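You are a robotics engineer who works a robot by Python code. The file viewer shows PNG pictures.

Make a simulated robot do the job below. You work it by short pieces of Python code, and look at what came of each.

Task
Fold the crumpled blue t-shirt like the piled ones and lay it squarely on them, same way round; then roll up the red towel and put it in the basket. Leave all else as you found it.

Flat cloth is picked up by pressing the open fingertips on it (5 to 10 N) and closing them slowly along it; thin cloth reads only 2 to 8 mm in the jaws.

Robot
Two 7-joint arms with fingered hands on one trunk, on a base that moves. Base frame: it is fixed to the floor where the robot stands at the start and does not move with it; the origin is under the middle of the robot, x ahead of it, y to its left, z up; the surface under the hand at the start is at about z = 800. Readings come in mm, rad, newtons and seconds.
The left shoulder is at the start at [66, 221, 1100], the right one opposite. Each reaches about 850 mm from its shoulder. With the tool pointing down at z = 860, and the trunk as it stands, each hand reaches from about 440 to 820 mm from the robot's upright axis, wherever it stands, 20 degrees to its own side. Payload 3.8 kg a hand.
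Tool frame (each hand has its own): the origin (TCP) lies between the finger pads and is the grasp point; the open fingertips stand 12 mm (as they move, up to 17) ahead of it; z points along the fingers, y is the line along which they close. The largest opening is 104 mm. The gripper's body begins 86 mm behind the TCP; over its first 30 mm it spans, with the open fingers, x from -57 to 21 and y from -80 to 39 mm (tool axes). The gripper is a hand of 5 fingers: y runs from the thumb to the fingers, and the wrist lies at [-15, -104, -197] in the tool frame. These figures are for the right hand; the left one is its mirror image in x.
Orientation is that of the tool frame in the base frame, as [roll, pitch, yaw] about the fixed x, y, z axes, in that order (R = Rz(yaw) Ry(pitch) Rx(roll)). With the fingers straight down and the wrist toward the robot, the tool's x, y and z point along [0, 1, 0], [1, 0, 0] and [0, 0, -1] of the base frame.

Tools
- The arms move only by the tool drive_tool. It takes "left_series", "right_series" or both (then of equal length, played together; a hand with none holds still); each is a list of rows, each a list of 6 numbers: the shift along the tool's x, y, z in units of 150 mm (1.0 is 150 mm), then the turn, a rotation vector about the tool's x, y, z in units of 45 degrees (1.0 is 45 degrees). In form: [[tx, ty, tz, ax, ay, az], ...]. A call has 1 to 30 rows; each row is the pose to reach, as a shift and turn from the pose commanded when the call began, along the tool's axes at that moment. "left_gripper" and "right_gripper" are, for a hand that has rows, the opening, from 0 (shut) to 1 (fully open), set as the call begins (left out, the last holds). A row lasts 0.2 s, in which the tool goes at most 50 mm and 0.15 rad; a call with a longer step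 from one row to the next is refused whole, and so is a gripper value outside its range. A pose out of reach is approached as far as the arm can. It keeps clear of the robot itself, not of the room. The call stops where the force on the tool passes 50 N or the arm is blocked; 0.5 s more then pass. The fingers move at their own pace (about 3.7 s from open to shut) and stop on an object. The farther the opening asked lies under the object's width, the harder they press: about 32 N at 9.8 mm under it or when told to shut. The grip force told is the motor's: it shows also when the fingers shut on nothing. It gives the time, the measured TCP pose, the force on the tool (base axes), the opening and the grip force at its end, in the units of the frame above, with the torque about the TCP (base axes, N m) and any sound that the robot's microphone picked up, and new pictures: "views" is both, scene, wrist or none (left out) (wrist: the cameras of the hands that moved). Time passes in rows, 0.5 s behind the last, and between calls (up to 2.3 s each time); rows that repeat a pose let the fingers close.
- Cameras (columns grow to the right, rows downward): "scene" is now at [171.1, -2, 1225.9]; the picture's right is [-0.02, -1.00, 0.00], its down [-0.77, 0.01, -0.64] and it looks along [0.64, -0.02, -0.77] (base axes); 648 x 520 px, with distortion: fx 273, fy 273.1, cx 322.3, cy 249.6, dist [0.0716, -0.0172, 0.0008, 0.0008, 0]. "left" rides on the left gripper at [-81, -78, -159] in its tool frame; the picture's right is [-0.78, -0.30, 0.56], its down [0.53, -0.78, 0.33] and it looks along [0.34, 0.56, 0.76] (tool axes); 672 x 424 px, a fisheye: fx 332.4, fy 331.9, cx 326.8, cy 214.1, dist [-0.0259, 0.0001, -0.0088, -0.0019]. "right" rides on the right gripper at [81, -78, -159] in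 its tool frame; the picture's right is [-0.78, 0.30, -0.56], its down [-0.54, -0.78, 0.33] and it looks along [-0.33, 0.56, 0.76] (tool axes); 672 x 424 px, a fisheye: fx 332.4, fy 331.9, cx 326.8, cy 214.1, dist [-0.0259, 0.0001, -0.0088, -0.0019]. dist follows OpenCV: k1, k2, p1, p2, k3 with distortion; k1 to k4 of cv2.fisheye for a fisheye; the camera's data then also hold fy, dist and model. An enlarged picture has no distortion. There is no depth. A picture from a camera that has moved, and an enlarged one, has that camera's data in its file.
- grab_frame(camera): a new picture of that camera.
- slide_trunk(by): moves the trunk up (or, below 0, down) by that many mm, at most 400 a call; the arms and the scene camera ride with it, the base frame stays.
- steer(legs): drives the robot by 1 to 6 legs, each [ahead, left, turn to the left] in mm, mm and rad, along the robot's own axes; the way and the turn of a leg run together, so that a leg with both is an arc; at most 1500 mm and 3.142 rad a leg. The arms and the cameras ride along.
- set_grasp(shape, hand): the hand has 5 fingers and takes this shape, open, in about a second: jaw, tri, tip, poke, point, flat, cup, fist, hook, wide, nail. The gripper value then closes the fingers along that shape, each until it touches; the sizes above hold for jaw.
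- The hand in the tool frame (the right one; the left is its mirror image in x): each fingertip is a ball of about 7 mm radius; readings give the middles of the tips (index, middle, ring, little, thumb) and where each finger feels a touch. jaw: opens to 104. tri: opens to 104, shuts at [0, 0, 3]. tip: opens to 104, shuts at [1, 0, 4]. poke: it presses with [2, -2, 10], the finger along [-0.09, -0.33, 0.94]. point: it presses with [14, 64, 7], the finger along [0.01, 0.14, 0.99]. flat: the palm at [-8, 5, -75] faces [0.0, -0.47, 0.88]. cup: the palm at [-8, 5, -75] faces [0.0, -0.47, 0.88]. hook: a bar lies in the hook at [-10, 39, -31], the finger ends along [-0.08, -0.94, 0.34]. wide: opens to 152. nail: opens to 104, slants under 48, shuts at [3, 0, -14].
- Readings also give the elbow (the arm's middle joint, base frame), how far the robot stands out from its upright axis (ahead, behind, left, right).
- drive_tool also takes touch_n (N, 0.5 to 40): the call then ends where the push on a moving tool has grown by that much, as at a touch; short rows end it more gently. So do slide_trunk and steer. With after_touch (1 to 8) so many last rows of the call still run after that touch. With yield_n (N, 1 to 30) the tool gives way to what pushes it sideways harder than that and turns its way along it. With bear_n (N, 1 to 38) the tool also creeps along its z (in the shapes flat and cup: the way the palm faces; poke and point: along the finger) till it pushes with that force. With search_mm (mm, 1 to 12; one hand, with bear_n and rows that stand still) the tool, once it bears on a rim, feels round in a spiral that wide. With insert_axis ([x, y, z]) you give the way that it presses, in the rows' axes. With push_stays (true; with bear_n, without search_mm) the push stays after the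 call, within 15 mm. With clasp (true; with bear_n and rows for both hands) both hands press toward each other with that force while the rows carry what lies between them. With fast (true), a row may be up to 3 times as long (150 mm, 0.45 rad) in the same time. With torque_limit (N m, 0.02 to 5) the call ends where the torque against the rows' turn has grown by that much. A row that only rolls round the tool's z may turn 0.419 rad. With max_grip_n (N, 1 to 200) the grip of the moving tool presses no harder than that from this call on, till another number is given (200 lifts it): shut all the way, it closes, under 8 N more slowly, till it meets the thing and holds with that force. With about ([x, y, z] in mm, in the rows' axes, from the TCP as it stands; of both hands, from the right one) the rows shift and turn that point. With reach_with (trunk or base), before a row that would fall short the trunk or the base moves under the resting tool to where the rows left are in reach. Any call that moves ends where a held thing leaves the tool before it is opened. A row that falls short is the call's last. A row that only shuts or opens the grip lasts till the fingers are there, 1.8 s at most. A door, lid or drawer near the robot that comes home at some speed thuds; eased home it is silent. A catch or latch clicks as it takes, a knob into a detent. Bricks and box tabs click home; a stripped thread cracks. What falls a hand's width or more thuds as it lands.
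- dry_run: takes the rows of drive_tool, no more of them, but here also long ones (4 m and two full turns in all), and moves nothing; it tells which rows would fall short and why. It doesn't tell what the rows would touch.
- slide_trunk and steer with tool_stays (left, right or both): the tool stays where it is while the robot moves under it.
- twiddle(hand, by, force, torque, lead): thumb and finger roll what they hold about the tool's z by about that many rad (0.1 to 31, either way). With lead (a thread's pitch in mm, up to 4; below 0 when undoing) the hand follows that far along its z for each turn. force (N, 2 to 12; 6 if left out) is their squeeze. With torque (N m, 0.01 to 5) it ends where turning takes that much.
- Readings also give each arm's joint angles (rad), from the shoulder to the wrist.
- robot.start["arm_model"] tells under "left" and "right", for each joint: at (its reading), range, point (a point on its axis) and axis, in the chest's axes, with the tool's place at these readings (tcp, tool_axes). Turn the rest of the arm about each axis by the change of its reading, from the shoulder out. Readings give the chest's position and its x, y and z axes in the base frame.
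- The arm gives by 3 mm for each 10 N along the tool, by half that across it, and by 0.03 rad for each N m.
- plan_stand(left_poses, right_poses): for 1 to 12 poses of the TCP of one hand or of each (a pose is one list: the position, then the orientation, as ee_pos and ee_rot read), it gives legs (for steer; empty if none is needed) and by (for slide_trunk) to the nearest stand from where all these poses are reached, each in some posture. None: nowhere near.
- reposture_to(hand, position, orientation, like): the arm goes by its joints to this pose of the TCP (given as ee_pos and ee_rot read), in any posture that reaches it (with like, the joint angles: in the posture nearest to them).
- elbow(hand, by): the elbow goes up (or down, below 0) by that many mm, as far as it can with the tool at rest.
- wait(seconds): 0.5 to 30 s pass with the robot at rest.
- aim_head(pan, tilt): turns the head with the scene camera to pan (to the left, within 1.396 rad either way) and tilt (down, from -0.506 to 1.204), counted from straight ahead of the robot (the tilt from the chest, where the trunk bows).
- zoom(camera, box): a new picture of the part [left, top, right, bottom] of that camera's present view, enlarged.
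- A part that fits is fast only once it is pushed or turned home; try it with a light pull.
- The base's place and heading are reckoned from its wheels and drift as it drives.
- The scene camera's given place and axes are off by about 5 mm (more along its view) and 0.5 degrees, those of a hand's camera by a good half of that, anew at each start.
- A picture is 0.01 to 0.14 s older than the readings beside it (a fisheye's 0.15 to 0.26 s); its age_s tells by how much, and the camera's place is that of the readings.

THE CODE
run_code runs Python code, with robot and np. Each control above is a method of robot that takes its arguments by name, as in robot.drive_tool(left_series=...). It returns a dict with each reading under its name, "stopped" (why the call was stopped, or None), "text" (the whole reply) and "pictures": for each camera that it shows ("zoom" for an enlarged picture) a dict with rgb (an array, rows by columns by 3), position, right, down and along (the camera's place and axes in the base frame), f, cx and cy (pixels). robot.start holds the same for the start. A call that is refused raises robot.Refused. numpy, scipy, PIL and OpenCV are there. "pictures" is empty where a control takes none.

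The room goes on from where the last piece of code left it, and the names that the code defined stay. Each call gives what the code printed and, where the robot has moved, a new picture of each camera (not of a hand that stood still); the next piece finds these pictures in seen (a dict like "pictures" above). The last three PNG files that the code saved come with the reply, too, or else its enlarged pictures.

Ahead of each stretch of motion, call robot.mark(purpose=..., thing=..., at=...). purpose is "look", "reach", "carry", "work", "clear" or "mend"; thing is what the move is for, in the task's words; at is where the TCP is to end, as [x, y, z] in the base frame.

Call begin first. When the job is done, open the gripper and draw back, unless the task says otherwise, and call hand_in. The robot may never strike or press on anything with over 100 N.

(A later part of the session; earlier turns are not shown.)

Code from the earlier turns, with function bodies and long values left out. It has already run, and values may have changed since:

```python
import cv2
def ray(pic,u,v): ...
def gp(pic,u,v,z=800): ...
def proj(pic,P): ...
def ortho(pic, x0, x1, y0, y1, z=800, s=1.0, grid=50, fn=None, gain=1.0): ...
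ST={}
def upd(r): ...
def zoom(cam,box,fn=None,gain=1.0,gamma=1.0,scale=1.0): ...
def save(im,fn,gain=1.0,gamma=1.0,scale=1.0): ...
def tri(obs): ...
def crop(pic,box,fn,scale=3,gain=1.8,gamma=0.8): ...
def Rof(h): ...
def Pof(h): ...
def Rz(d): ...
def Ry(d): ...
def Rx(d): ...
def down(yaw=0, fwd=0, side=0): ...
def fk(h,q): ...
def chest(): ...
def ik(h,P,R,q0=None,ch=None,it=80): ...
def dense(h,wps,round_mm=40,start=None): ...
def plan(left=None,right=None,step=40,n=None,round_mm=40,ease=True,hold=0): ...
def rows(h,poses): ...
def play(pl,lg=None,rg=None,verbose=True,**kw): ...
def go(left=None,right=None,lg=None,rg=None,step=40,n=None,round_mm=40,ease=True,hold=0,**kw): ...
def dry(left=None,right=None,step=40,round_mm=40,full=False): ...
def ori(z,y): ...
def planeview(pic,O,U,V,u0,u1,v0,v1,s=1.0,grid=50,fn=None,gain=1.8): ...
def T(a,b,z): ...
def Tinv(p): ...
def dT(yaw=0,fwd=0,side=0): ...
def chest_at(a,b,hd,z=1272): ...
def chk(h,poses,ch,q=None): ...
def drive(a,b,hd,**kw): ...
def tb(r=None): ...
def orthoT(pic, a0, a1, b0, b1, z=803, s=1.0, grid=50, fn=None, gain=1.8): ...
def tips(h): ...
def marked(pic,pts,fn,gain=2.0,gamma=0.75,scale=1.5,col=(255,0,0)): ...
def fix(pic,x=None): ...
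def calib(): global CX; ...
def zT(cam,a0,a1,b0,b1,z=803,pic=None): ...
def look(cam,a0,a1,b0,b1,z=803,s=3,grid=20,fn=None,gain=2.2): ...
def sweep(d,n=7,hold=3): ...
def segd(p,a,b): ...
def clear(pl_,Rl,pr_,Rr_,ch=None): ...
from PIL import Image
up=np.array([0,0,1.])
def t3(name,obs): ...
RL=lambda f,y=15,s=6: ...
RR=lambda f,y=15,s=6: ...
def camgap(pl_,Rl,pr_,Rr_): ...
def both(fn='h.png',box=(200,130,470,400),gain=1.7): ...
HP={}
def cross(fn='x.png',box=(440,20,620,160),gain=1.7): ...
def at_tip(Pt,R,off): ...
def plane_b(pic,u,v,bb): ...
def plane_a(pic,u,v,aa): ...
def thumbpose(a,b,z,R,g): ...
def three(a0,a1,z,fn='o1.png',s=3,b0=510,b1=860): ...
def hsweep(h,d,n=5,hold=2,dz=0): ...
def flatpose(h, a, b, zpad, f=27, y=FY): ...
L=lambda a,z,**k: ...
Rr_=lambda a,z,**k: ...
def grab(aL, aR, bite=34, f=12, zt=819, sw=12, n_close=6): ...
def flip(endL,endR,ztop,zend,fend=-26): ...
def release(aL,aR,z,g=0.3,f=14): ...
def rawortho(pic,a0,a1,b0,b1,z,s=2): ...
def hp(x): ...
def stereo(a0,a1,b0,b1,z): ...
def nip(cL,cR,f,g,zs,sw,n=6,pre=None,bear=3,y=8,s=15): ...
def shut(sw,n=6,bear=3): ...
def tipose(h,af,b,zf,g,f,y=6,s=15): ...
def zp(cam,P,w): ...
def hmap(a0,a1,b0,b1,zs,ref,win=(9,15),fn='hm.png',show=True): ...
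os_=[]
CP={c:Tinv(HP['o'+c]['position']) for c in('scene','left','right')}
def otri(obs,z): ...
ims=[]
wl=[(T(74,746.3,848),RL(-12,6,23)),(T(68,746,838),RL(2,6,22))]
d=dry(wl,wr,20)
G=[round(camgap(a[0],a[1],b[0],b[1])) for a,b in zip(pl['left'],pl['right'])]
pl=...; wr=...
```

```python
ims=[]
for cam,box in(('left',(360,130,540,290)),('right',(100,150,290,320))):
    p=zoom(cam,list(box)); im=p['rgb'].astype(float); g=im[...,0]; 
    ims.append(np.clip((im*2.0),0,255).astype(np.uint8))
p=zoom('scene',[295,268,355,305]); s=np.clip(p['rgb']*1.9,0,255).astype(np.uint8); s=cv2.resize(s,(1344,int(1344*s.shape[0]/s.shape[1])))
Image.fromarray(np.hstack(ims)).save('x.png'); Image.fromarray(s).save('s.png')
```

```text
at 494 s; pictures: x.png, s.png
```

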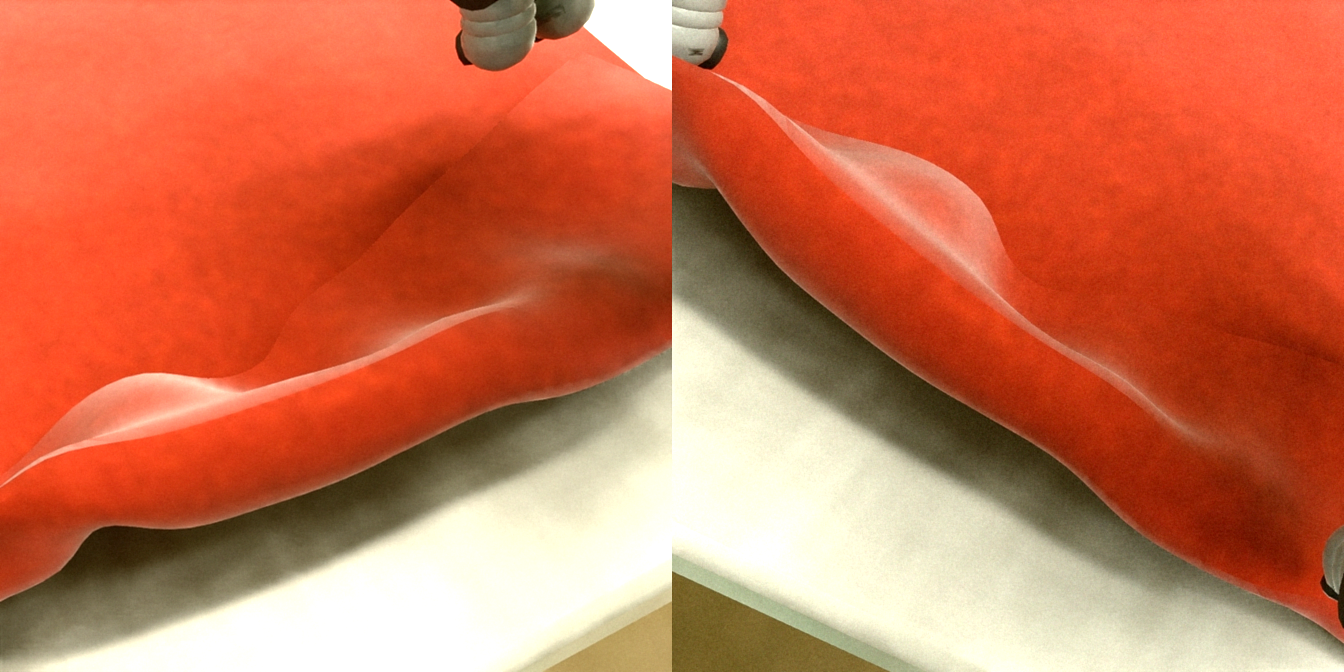

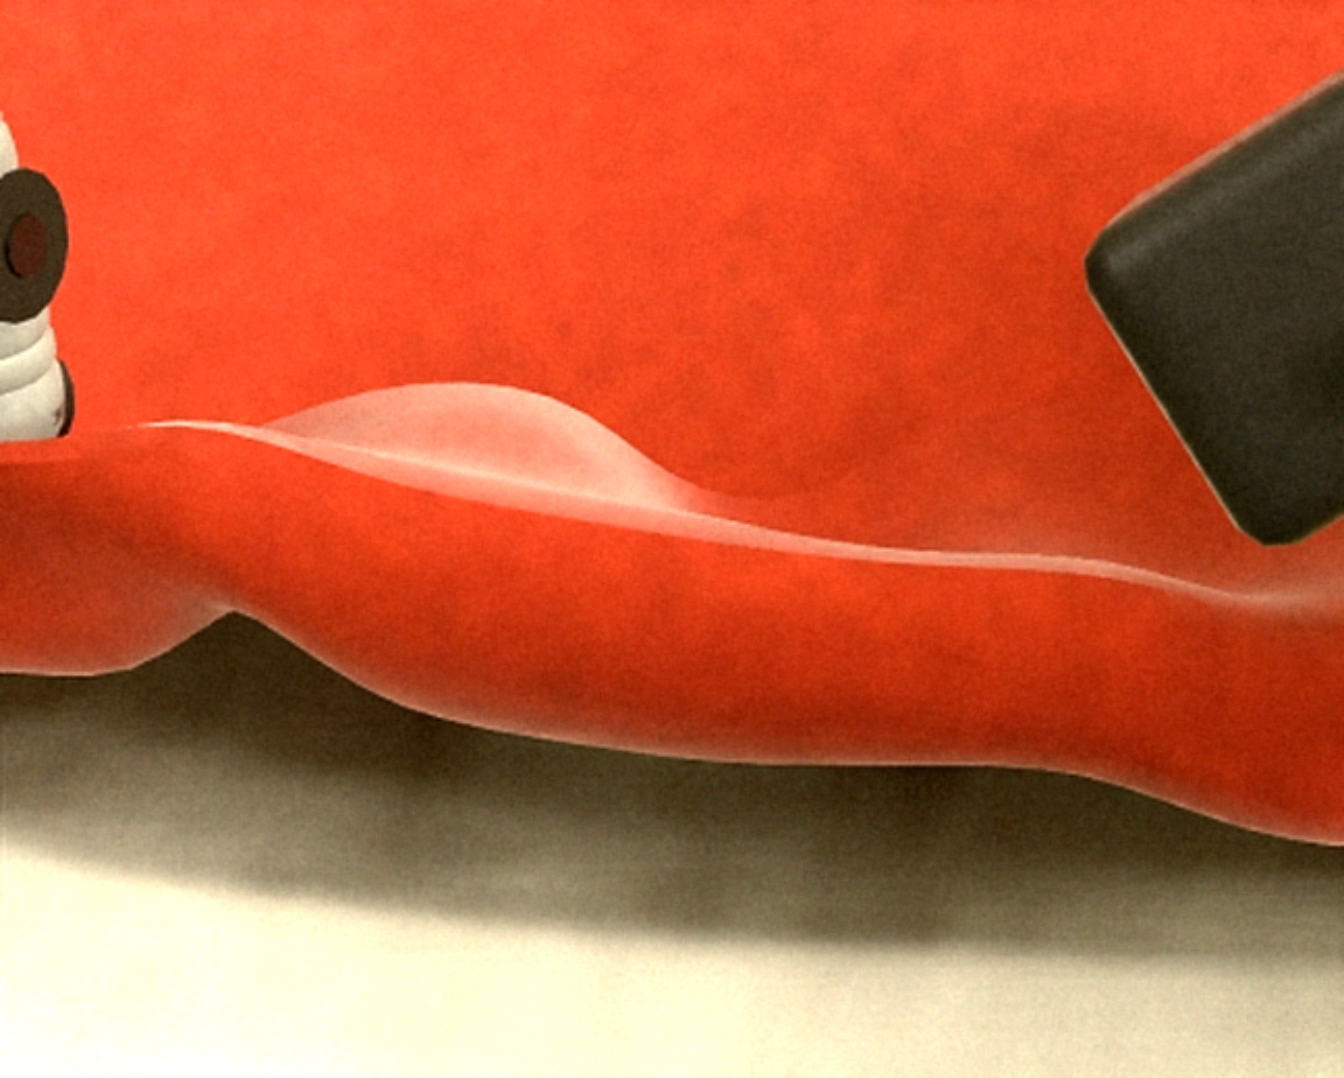

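```python
robot.mark(purpose='reach',thing='red towel',at=T(66,594,817).tolist())
wr=[tipose('right',88,592,834,36,7,y=4,s=9),tipose('right',88,594,824,36,7,y=4,s=9),tipose('right',88,594,813,36,7,y=4,s=9)]
print(dry(None,wr,20)['text'][:30])
pl=plan(None,wr,n=6,round_mm=5); print([round(camgap(Pof('left'),Rof('left'),b[0],b[1])) for b in pl['right']])
r=play(pl,rg=0.345,verbose=False); tb(r)
print([Tinv(t).round(1) for t in tips('right')[[0,1,4]]])
gs=[(30,5.5),(24.5,3.5),(21,1.5),(20,1)]
pl={'right':[tipose('right',89,594,813,g,f,y=4,s=9) for g,f in gs]}
r=play(pl,rg=0.19,verbose=False); tb(r)
print([Tinv(t).round(1) for t in tips('right')[[0,1,4]]],ST['right_fingertips'])
ims=[]
for cam,box in(('right',(220,200,380,350)),('left',(470,90,610,230))):
    p=zoom(cam,list(box)); ims.append(np.clip(p['rgb']*1.9,0,255).astype(np.uint8))
Image.fromarray(np.hstack(ims)).save('x.png')
three(20,130,812,fn='o2.png')
```

```text
dry 5 rows: every row is in reach
right fingertips at the last pose, as now bent (base frame): [[340.0, 209.0, 817.0], [342.0, 192.0, 814.0], [303.0, 162.0, 865.0], [303.0, 149.0, 870.0], [283.0, 193.0, 809.0]]
every row is in reach
right fi
[106, 104, 103, 103, 105, 107]
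t 495.6 stop None | base T [-347.  683.] 0.3 chest z 1213.4
  left T [ 67.5 745.9 837.7] z [-0.01 -0.37 -0.93] y [ 0.99 -0.11  0.03] F [0.1, 0.5, -0.1] w 6.1 gf 15.7 elb [-189. 1126. 1079.] q [ 0.82  0.98 -1.33  2.13  0.4  -0.83  1.41]
  right T [ 62.8 593.9 816.4] z [ 0.11  0.16 -0.98] y [0.99 0.07 0.12] F [0.2, -0.1, 0.6] w 36.1 gf 0.0 elb [-303.  320.  951.] q [ 0.04  0.54 -0.59  2.16  0.01 -1.11  0.8 ]
[array([ 87.2, 604.9, 816.8]), array([ 88.4, 587.7, 814.4]), array([ 37. , 591.4, 809.6])]
t 496.8 stop None | base T [-347.  683.] 0.3 chest z 1213.4
  left T [ 67.5 745.9 837.7] z [-0.01 -0.37 -0.93] y [ 0.99 -0.11  0.03] F [0.3, 0.2, -0.2] w 6.1 gf 16.0 elb [-189. 1126. 1079.] q [ 0.82  0.98 -1.33  2.13  0.4  -0.83  1.41]
  right T [ 70.8 594.  817.7] z [ 0.    0.16 -0.99] y [1.   0.08 0.02] F [-0.2, 0.2, 0.8] w 17.9 gf 6.6 elb [-278.  328.  950.] q [ 0.13  0.51 -0.58  2.11  0.16 -1.22  0.75]
[array([ 83.7, 603.4, 816. ]), array([ 84.5, 586.1, 814.8]), array([ 64.9, 594.8, 817.4])] [[8.0, 13.6, 3.2], [-9.3, 13.0, 1.7], [-25.0, -7.1, -59.5], [-35.8, -6.5, -64.9], [1.2, -5.8, 0.4]]
at 497 s; pictures: scene, right, x.png, o2.png
```

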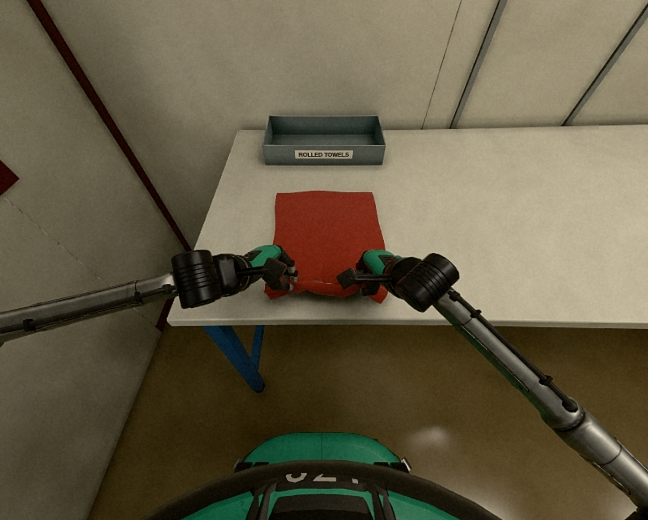

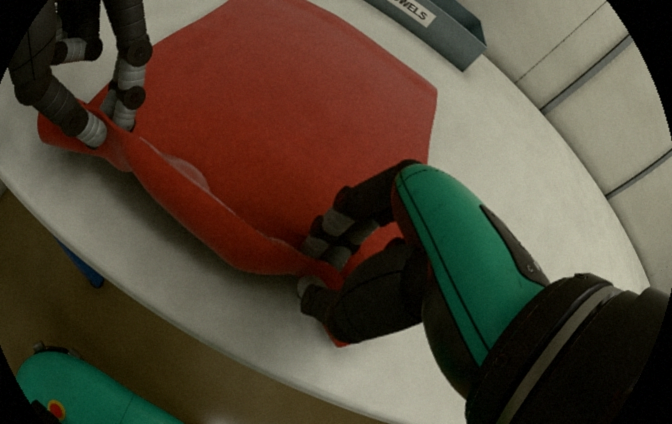

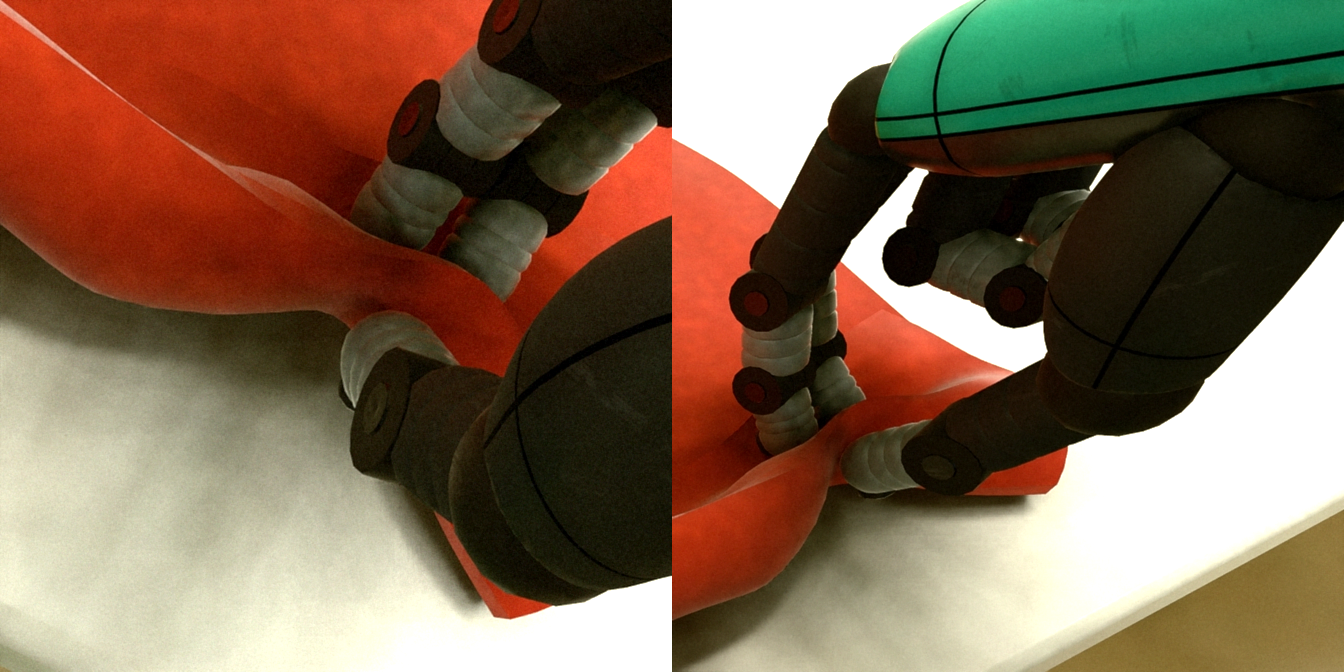

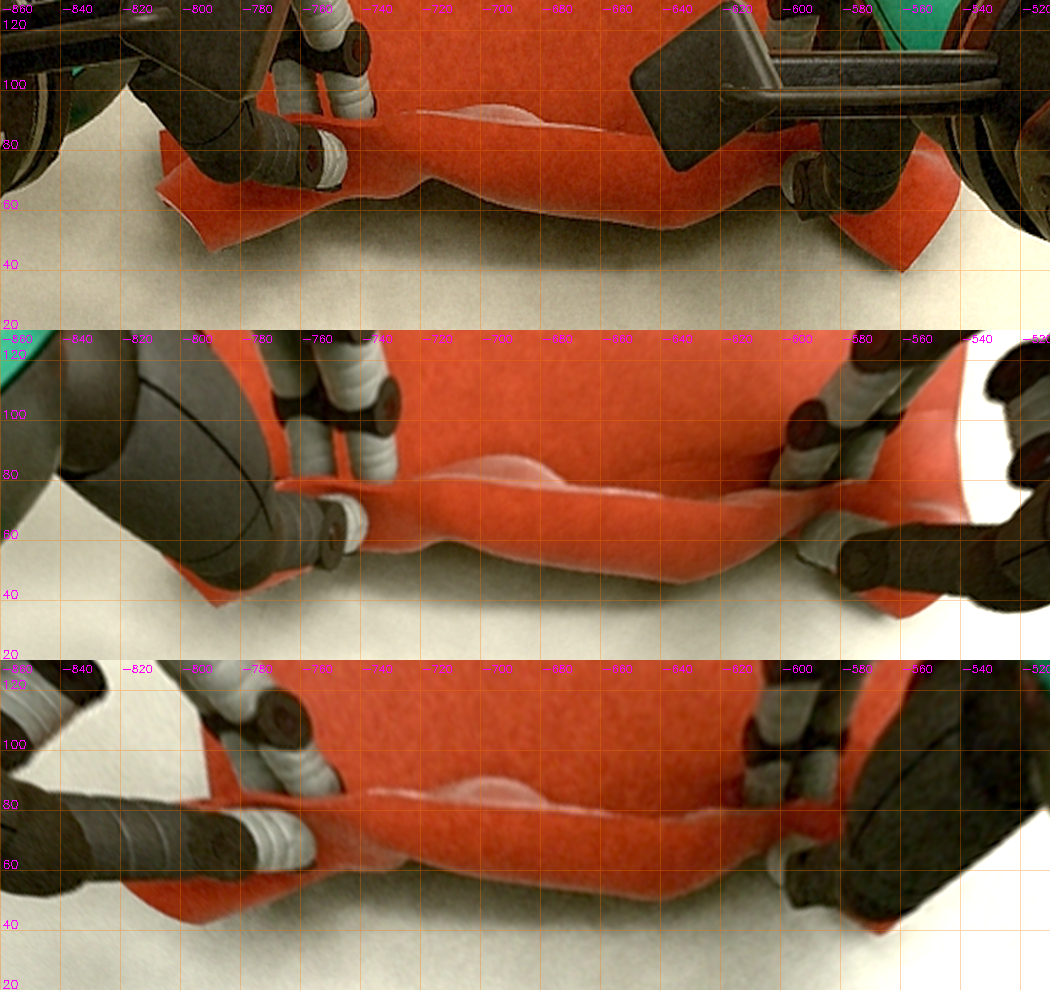

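```python
r=robot.drive_tool(right_series=hsweep('right',4,3,2),right_gripper=0,max_grip_n=16); upd(r); tb(r)
print([Tinv(t).round(1) for t in tips('right')[[0,1,4]]],ST['right_fingertips'])
for j in robot.start['arm_model']['right']['joints'] if 'joints' in robot.start['arm_model']['right'] else []: print(j['range'])
wl=[(T(68,746.5,850),RL(-8,5,18)),(T(70,747,862),RL(-24,3,15))]; wr=[(T(75,593,840),RR(-8,4,12)),(T(77,592,860),RR(-24,3,14))]
d=dry(wl,wr,20); print(d['text'][:30])
pl=plan(wl,wr,n=7,round_mm=6); G=[round(camgap(a[0],a[1],b[0],b[1])) for a,b in zip(pl['left'],pl['right'])]; print(G)
ims=[]
for cam,box in(('right',(220,200,380,350)),('left',(470,90,610,230))):
    p=zoom(cam,list(box)); ims.append(np.clip(p['rgb']*1.9,0,255).astype(np.uint8))
Image.fromarray(np.hstack(ims)).save('x.png')
```

```text
t 498.2 stop None | base T [-347.  683.] 0.3 chest z 1213.4
  left T [ 67.4 745.9 837.8] z [-0.01 -0.37 -0.93] y [ 0.99 -0.11  0.03] F [0.0, 0.2, -0.1] w 6.1 gf 16.6 elb [-189. 1126. 1079.] q [ 0.82  0.98 -1.33  2.13  0.4  -0.83  1.41]
  right T [ 74.4 594.  818.8] z [ 0.01  0.16 -0.99] y [1.   0.08 0.02] F [-0.8, -0.7, 2.1] w 8.7 gf 16.3 elb [-275.  329.  950.] q [ 0.14  0.51 -0.58  2.1   0.17 -1.23  0.74]
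[array([ 84.8, 604.3, 817.9]), array([ 84.8, 585.9, 815.1]), array([ 67.6, 594.7, 818.5])] [[9.1, 11.2, 2.6], [-9.4, 9.7, 2.4], [-25.8, -5.0, -66.5], [-37.5, -5.8, -70.6], [1.2, -6.7, 0.4]]
dry 10 rows: every row is in reach
left fingertips at the last pose, as now bent (base frame): [[318.0, 341.0, 858.0], [317.0, 359.0, 853.0], [330.0, 392.0, 916.0], [330.0, 404.0, 918.0], [303.0, 349.0, 864.0]]
right fingertips at the last pose, as now bent (base frame): [[336.0, 206.0, 854.0], [335.0, 188.0, 850.0], [350.0, 157.0, 914.0], [351.0, 145.0, 916.0], [320.0, 196.0, 861.0]]
every row is in reach
left fin
[98, 94, 89, 85, 82, 79, 78]
at 498 s; pictures: scene, right, x.png
```

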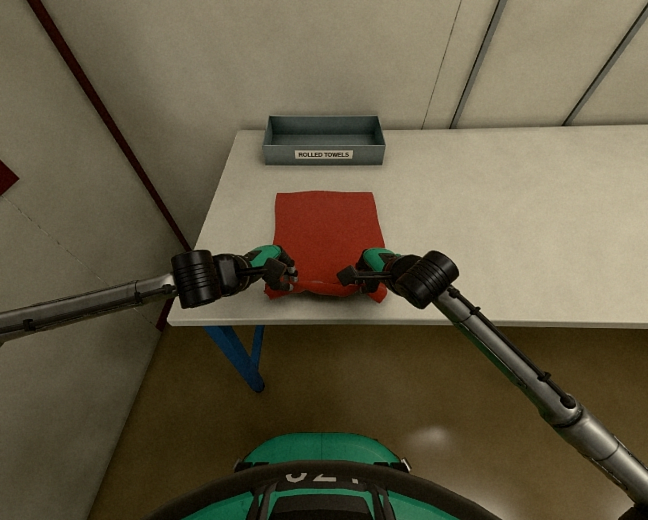

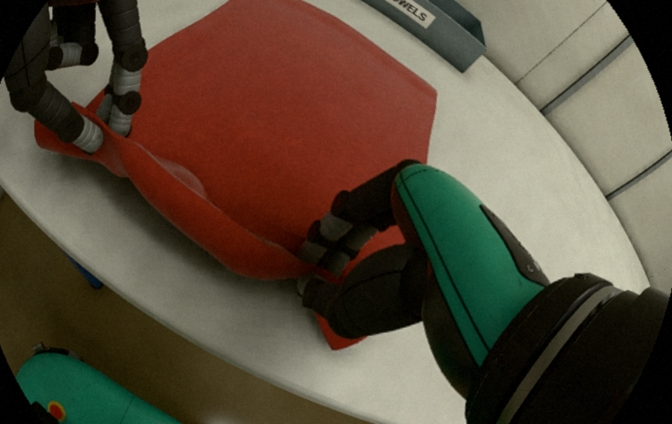

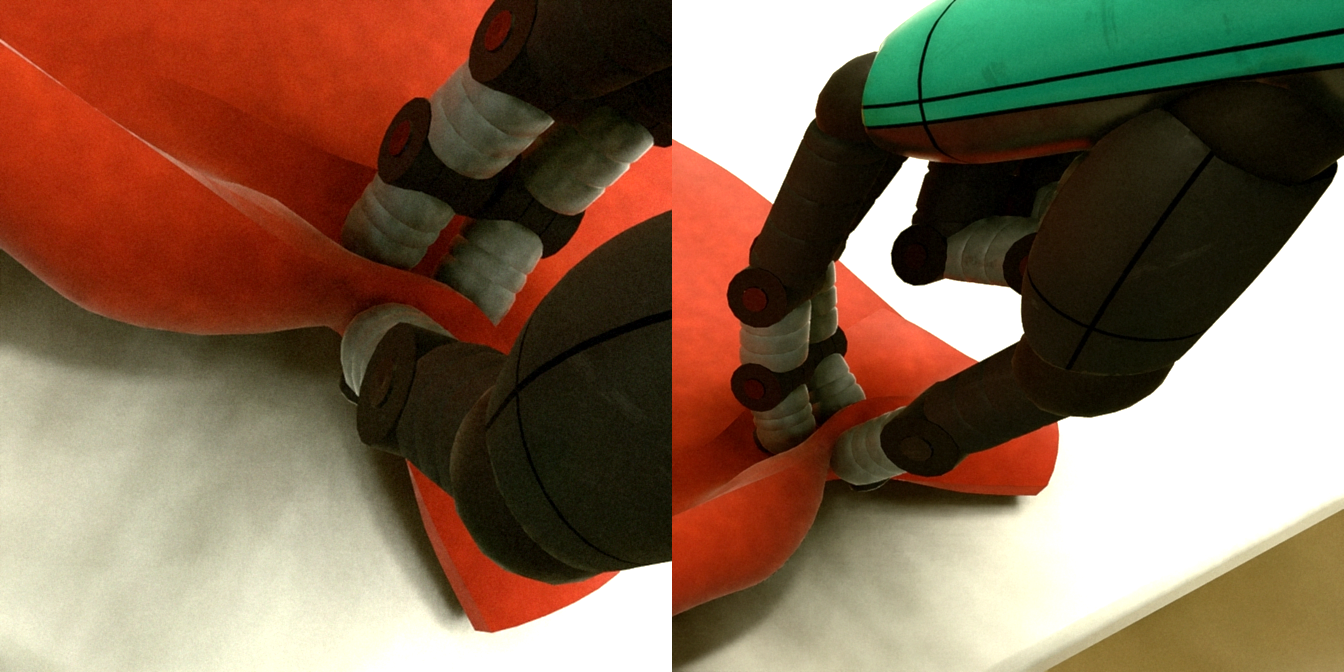

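```python
robot.mark(purpose='work',thing='red towel',at=T(77,592,860).tolist())
r=play(pl,verbose=False); tb(r)
both('h0.png',(170,130,470,424))
three(20,150,835,fn='o2.png')
```

```text
t 500.1 stop None | base T [-347.  683.] 0.3 chest z 1213.4
  left T [ 70.1 747.4 861.8] z [-0.4  -0.24 -0.88] y [ 0.91 -0.05 -0.4 ] F [0.4, 0.5, -0.3] w 5.3 gf 16.4 elb [-129. 1088. 1092.] q [ 1.06  0.8  -1.29  1.92  1.04 -1.25  1.16]
  right T [ 77.4 592.2 858.4] z [-0.41  0.22 -0.89] y [ 0.91  0.04 -0.41] F [-0.1, 0.6, -0.5] w 6.1 gf 16.2 elb [-198.  363.  959.] q [ 0.43  0.37 -0.48  1.9   0.57 -1.7   0.7 ]
at 500 s; pictures: scene, right, left, h0.png, o2.png
```

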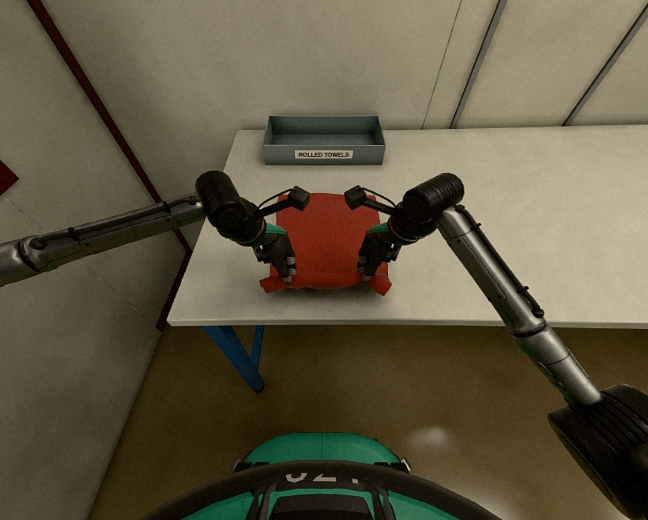

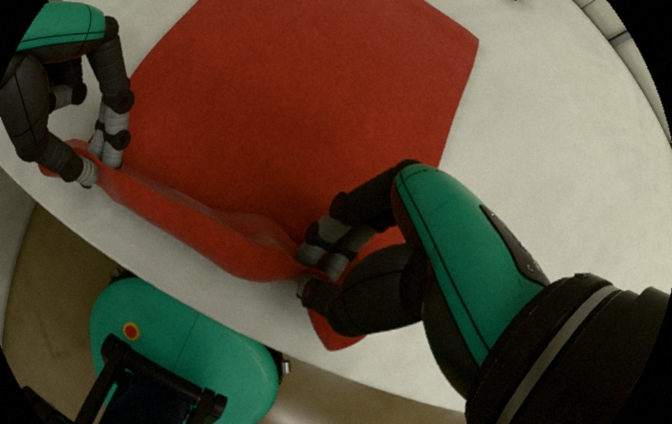

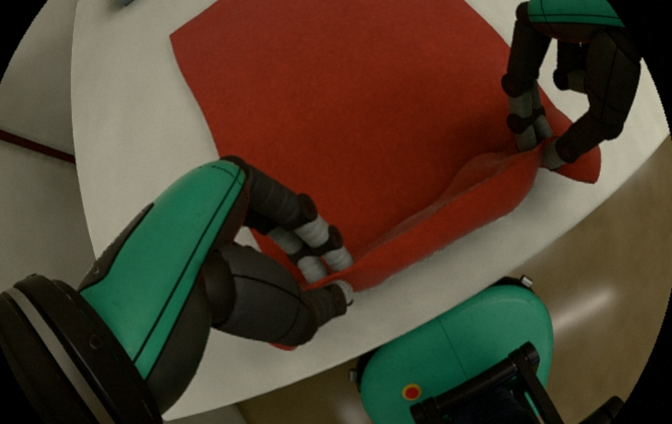

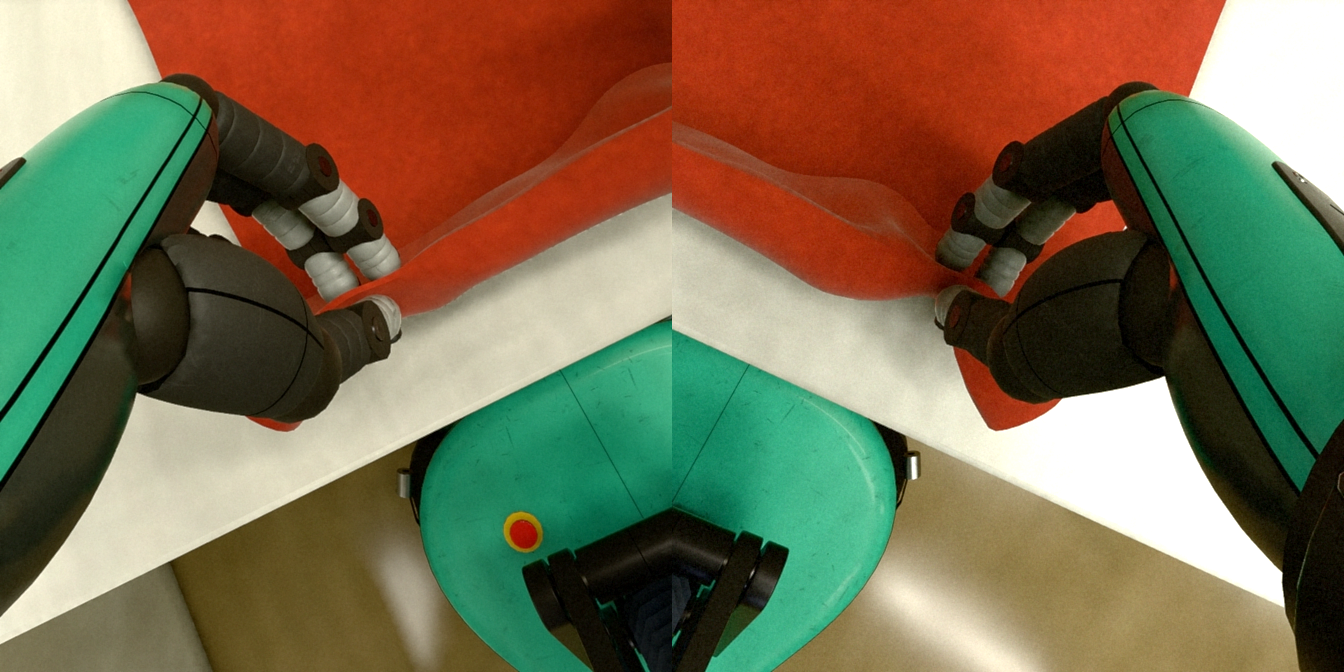

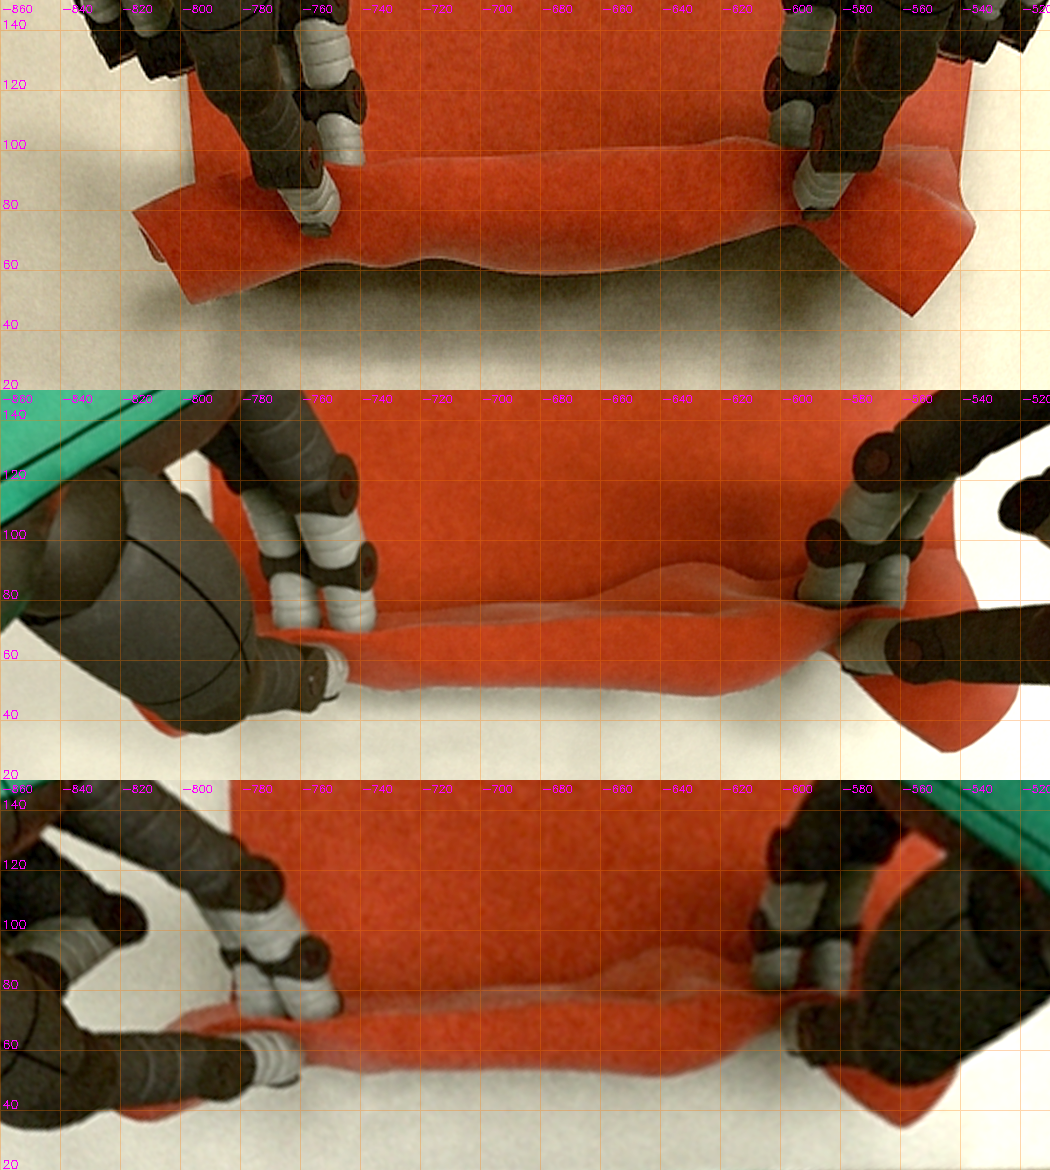

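```python
robot.mark(purpose='mend',thing='red towel',at=T(66,562,838).tolist())
wl=[(T(69,746.5,852),RL(-12,4,15)),(T(68,746,840),RL(-2,5,13))]; wr=[(T(76,592.5,840),RR(-10,3,12)),(T(75,593,821),RR(2,4,8))]
pl=plan(wl,wr,n=6,round_mm=6); G=[round(camgap(a[0],a[1],b[0],b[1])) for a,b in zip(pl['left'],pl['right'])]; print(G)
if min(G)>=70:
    r=play(pl,verbose=False); tb(r)
    p0,R0_=Pof('right'),Rof('right')
    wr=[(T(73,591,840),RR(4,4,7)),(T(66,563,840),RR(7,3,4))]
    pl=plan(None,wr,n=6,round_mm=8); pl['right']=[(p0+up*k,R0_) for k in(0.5,1.5,3)]+pl['right']
    print([round(camgap(Pof('left'),Rof('left'),b[0],b[1])) for b in pl['right']])
    r=play(pl,rg=0.37,verbose=False); tb(r)
    print([Tinv(t).round(1) for t in tips('right')[[0,1,4]]])
    ims=[]
    for cam,box in(('right',(180,170,400,390)),('left',(470,70,630,230))):
        p=zoom(cam,list(box)); ims.append(np.clip(p['rgb']*1.9,0,255).astype(np.uint8))
    Image.fromarray(np.hstack(ims)).save('x.png')
    three(20,140,810,fn='o2.png')
```

```text
[79, 78, 78, 74, 71, 71]
t 501.9 stop None | base T [-347.  683.] 0.3 chest z 1212.6
  left T [ 67.6 746.  840.1] z [-0.05 -0.22 -0.97] y [ 1.   -0.09 -0.03] F [0.1, 0.3, -0.2] w 4.9 gf 16.4 elb [-161. 1109. 1080.] q [ 0.94  0.9  -1.39  2.13  0.47 -1.07  1.37]
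  right T [ 75.3 592.9 822.1] z [ 0.03  0.14 -0.99] y [1.   0.07 0.04] F [-0.4, -0.1, 2.0] w 5.7 gf 16.0 elb [-273.  324.  951.] q [ 0.15  0.52 -0.6   2.12  0.14 -1.23  0.77]
[70, 70, 69, 69, 67, 71, 79, 85, 89]
t 504.7 stop None | base T [-347.  683.] 0.3 chest z 1212.6
  left T [ 67.9 746.1 840.2] z [-0.05 -0.22 -0.97] y [ 1.   -0.09 -0.03] F [0.0, 0.2, -0.2] w 4.6 gf 15.9 elb [-161. 1109. 1080.] q [ 0.94  0.9  -1.39  2.13  0.47 -1.07  1.37]
  right T [ 65.8 563.6 839. ] z [ 0.12  0.08 -0.99] y [0.99 0.05 0.12] F [0.0, -0.2, -0.2] w 38.4 gf 0.0 elb [-292.  303.  960.] q [ 0.07  0.6  -0.57  2.23  0.03 -1.23  0.8 ]
[array([ 91.6, 574. , 838.4]), array([ 94. , 557.2, 837.1]), array([ 39.6, 562.3, 832. ])]
at 505 s; pictures: scene, right, left, x.png, o2.png
```

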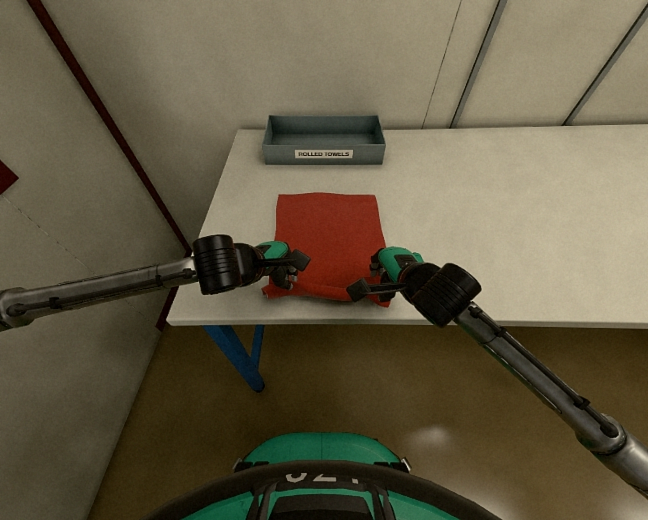

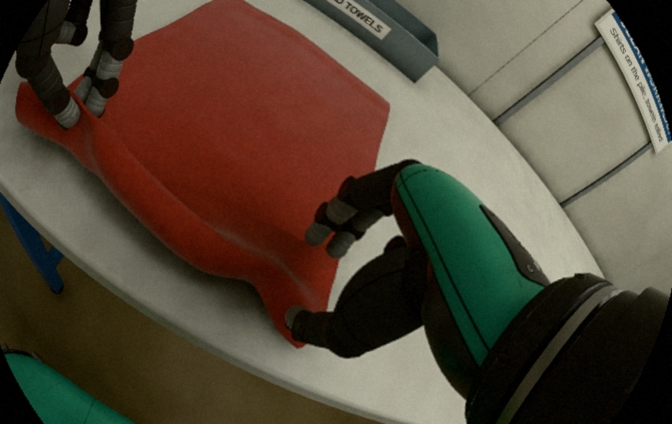

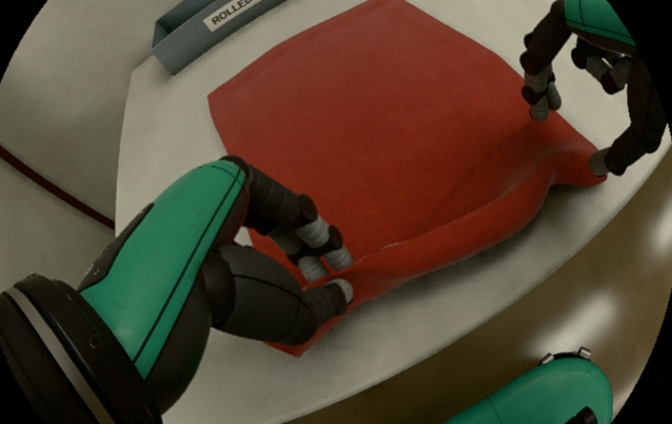

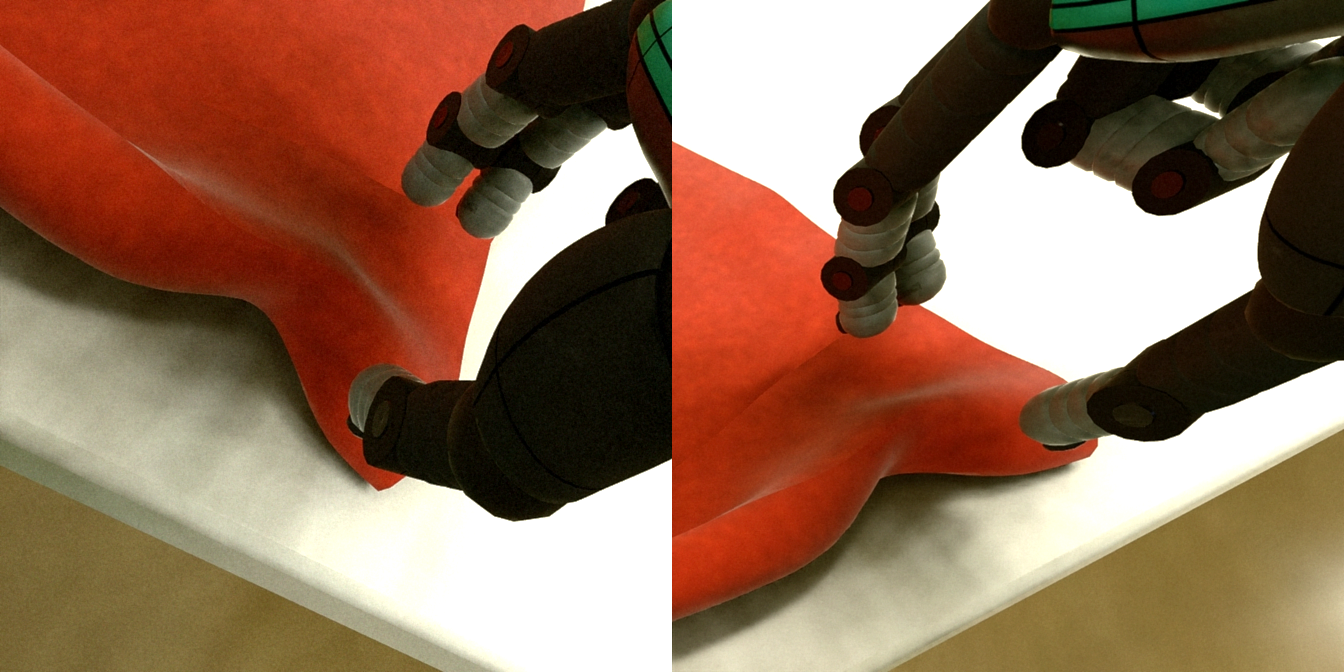

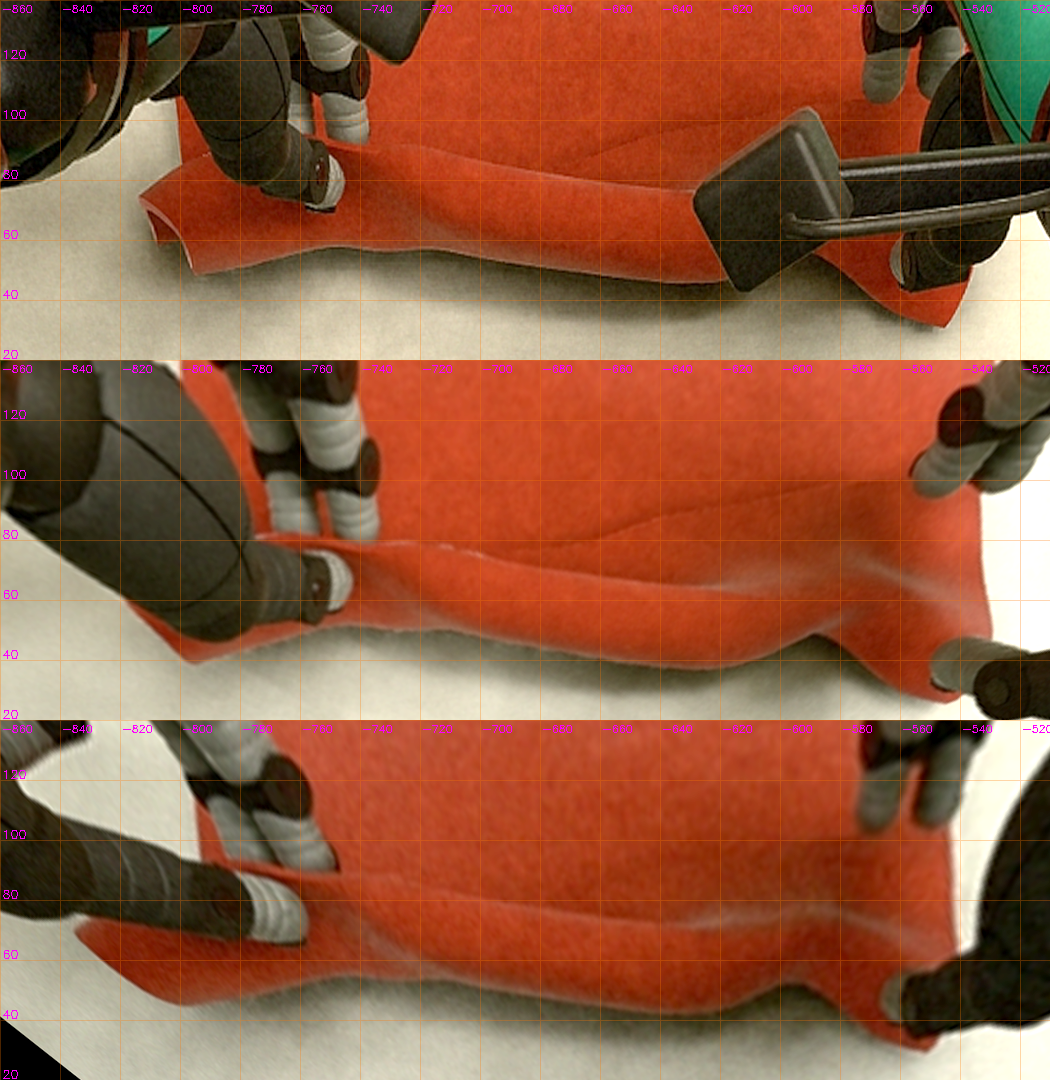

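```python
robot.mark(purpose='reach',thing='red towel',at=T(60,565,817).tolist())
wr=[tipose('right',87,565,830,46,6,y=3,s=5),tipose('right',87,565.5,813.5,46,5,y=3,s=5)]
print(dry(None,wr,20)['text'][:30])
pl=plan(None,wr,n=5,round_mm=5); print([round(camgap(Pof('left'),Rof('left'),b[0],b[1])) for b in pl['right']])
r=play(pl,rg=0.44,verbose=False); tb(r)
print([Tinv(t).round(1) for t in tips('right')[[0,1,4]]])
gs=[(40,4),(34,2),(28,0),(23,-1),(20,-1)]
pl={'right':[tipose('right',88,565.5,813.5,g,f,y=3,s=5) for g,f in gs]}
r=play(pl,rg=0.19,verbose=False); tb(r)
print([Tinv(t).round(1) for t in tips('right')[[0,1,4]]],ST['right_fingertips'])
ims=[]
for cam,box in(('right',(220,200,380,350)),('left',(490,80,630,220))):
    p=zoom(cam,list(box)); ims.append(np.clip(p['rgb']*1.9,0,255).astype(np.uint8))
Image.fromarray(np.hstack(ims)).save('x.png')
three(20,130,812,fn='o2.png')
```

```text
dry 4 rows: every row is in reach
right fingertips at the last pose, as now bent (base frame): [[332.0, 179.0, 815.0], [335.0, 161.0, 814.0], [299.0, 137.0, 868.0], [299.0, 124.0, 874.0], [281.0, 165.0, 811.0]]
every row is in reach
right fi
[90, 92, 95, 96, 97]
t 505.9 stop None | base T [-347.  683.] 0.3 chest z 1212.6
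  left T [ 67.9 746.  840.2] z [-0.05 -0.22 -0.97] y [ 1.   -0.09 -0.03] F [0.2, 0.2, -0.3] w 4.6 gf 16.1 elb [-161. 1109. 1080.] q [ 0.94  0.9  -1.39  2.13  0.47 -1.07  1.37]
  right T [ 56.3 564.7 816.7] z [ 0.09  0.09 -0.99] y [0.99 0.05 0.09] F [-0.1, 0.0, 0.3] w 44.8 gf 0.0 elb [-302.  304.  959.] q [ 0.04  0.6  -0.58  2.2   0.02 -1.19  0.81]
[array([ 85.8, 575.9, 816.6]), array([ 86.9, 557.1, 814.4]), array([ 25.8, 563.5, 810. ])]
t 507.4 stop None | base T [-347.  683.] 0.3 chest z 1212.6
  left T [ 67.9 746.  840.2] z [-0.05 -0.22 -0.97] y [ 1.   -0.09 -0.03] F [0.0, 0.2, -0.1] w 4.6 gf 16.4 elb [-161. 1109. 1080.] q [ 0.94  0.9  -1.39  2.13  0.47 -1.07  1.37]
  right T [ 70.5 566.1 818.4] z [-0.02  0.09 -1.  ] y [ 1.    0.05 -0.02] F [-0.6, -0.6, 1.2] w 14.4 gf 3.5 elb [-273.  315.  956.] q [ 0.15  0.56 -0.56  2.12  0.18 -1.3   0.74]
[array([ 82.9, 574.7, 815.7]), array([ 83.4, 557.9, 813.9]), array([ 63.3, 566.6, 816.8])] [[7.7, 12.8, 3.1], [-9.2, 12.5, 3.5], [-25.4, -7.1, -62.9], [-36.9, -7.3, -68.0], [0.7, -7.2, 1.8]]
at 508 s; pictures: scene, right, x.png, o2.png
```

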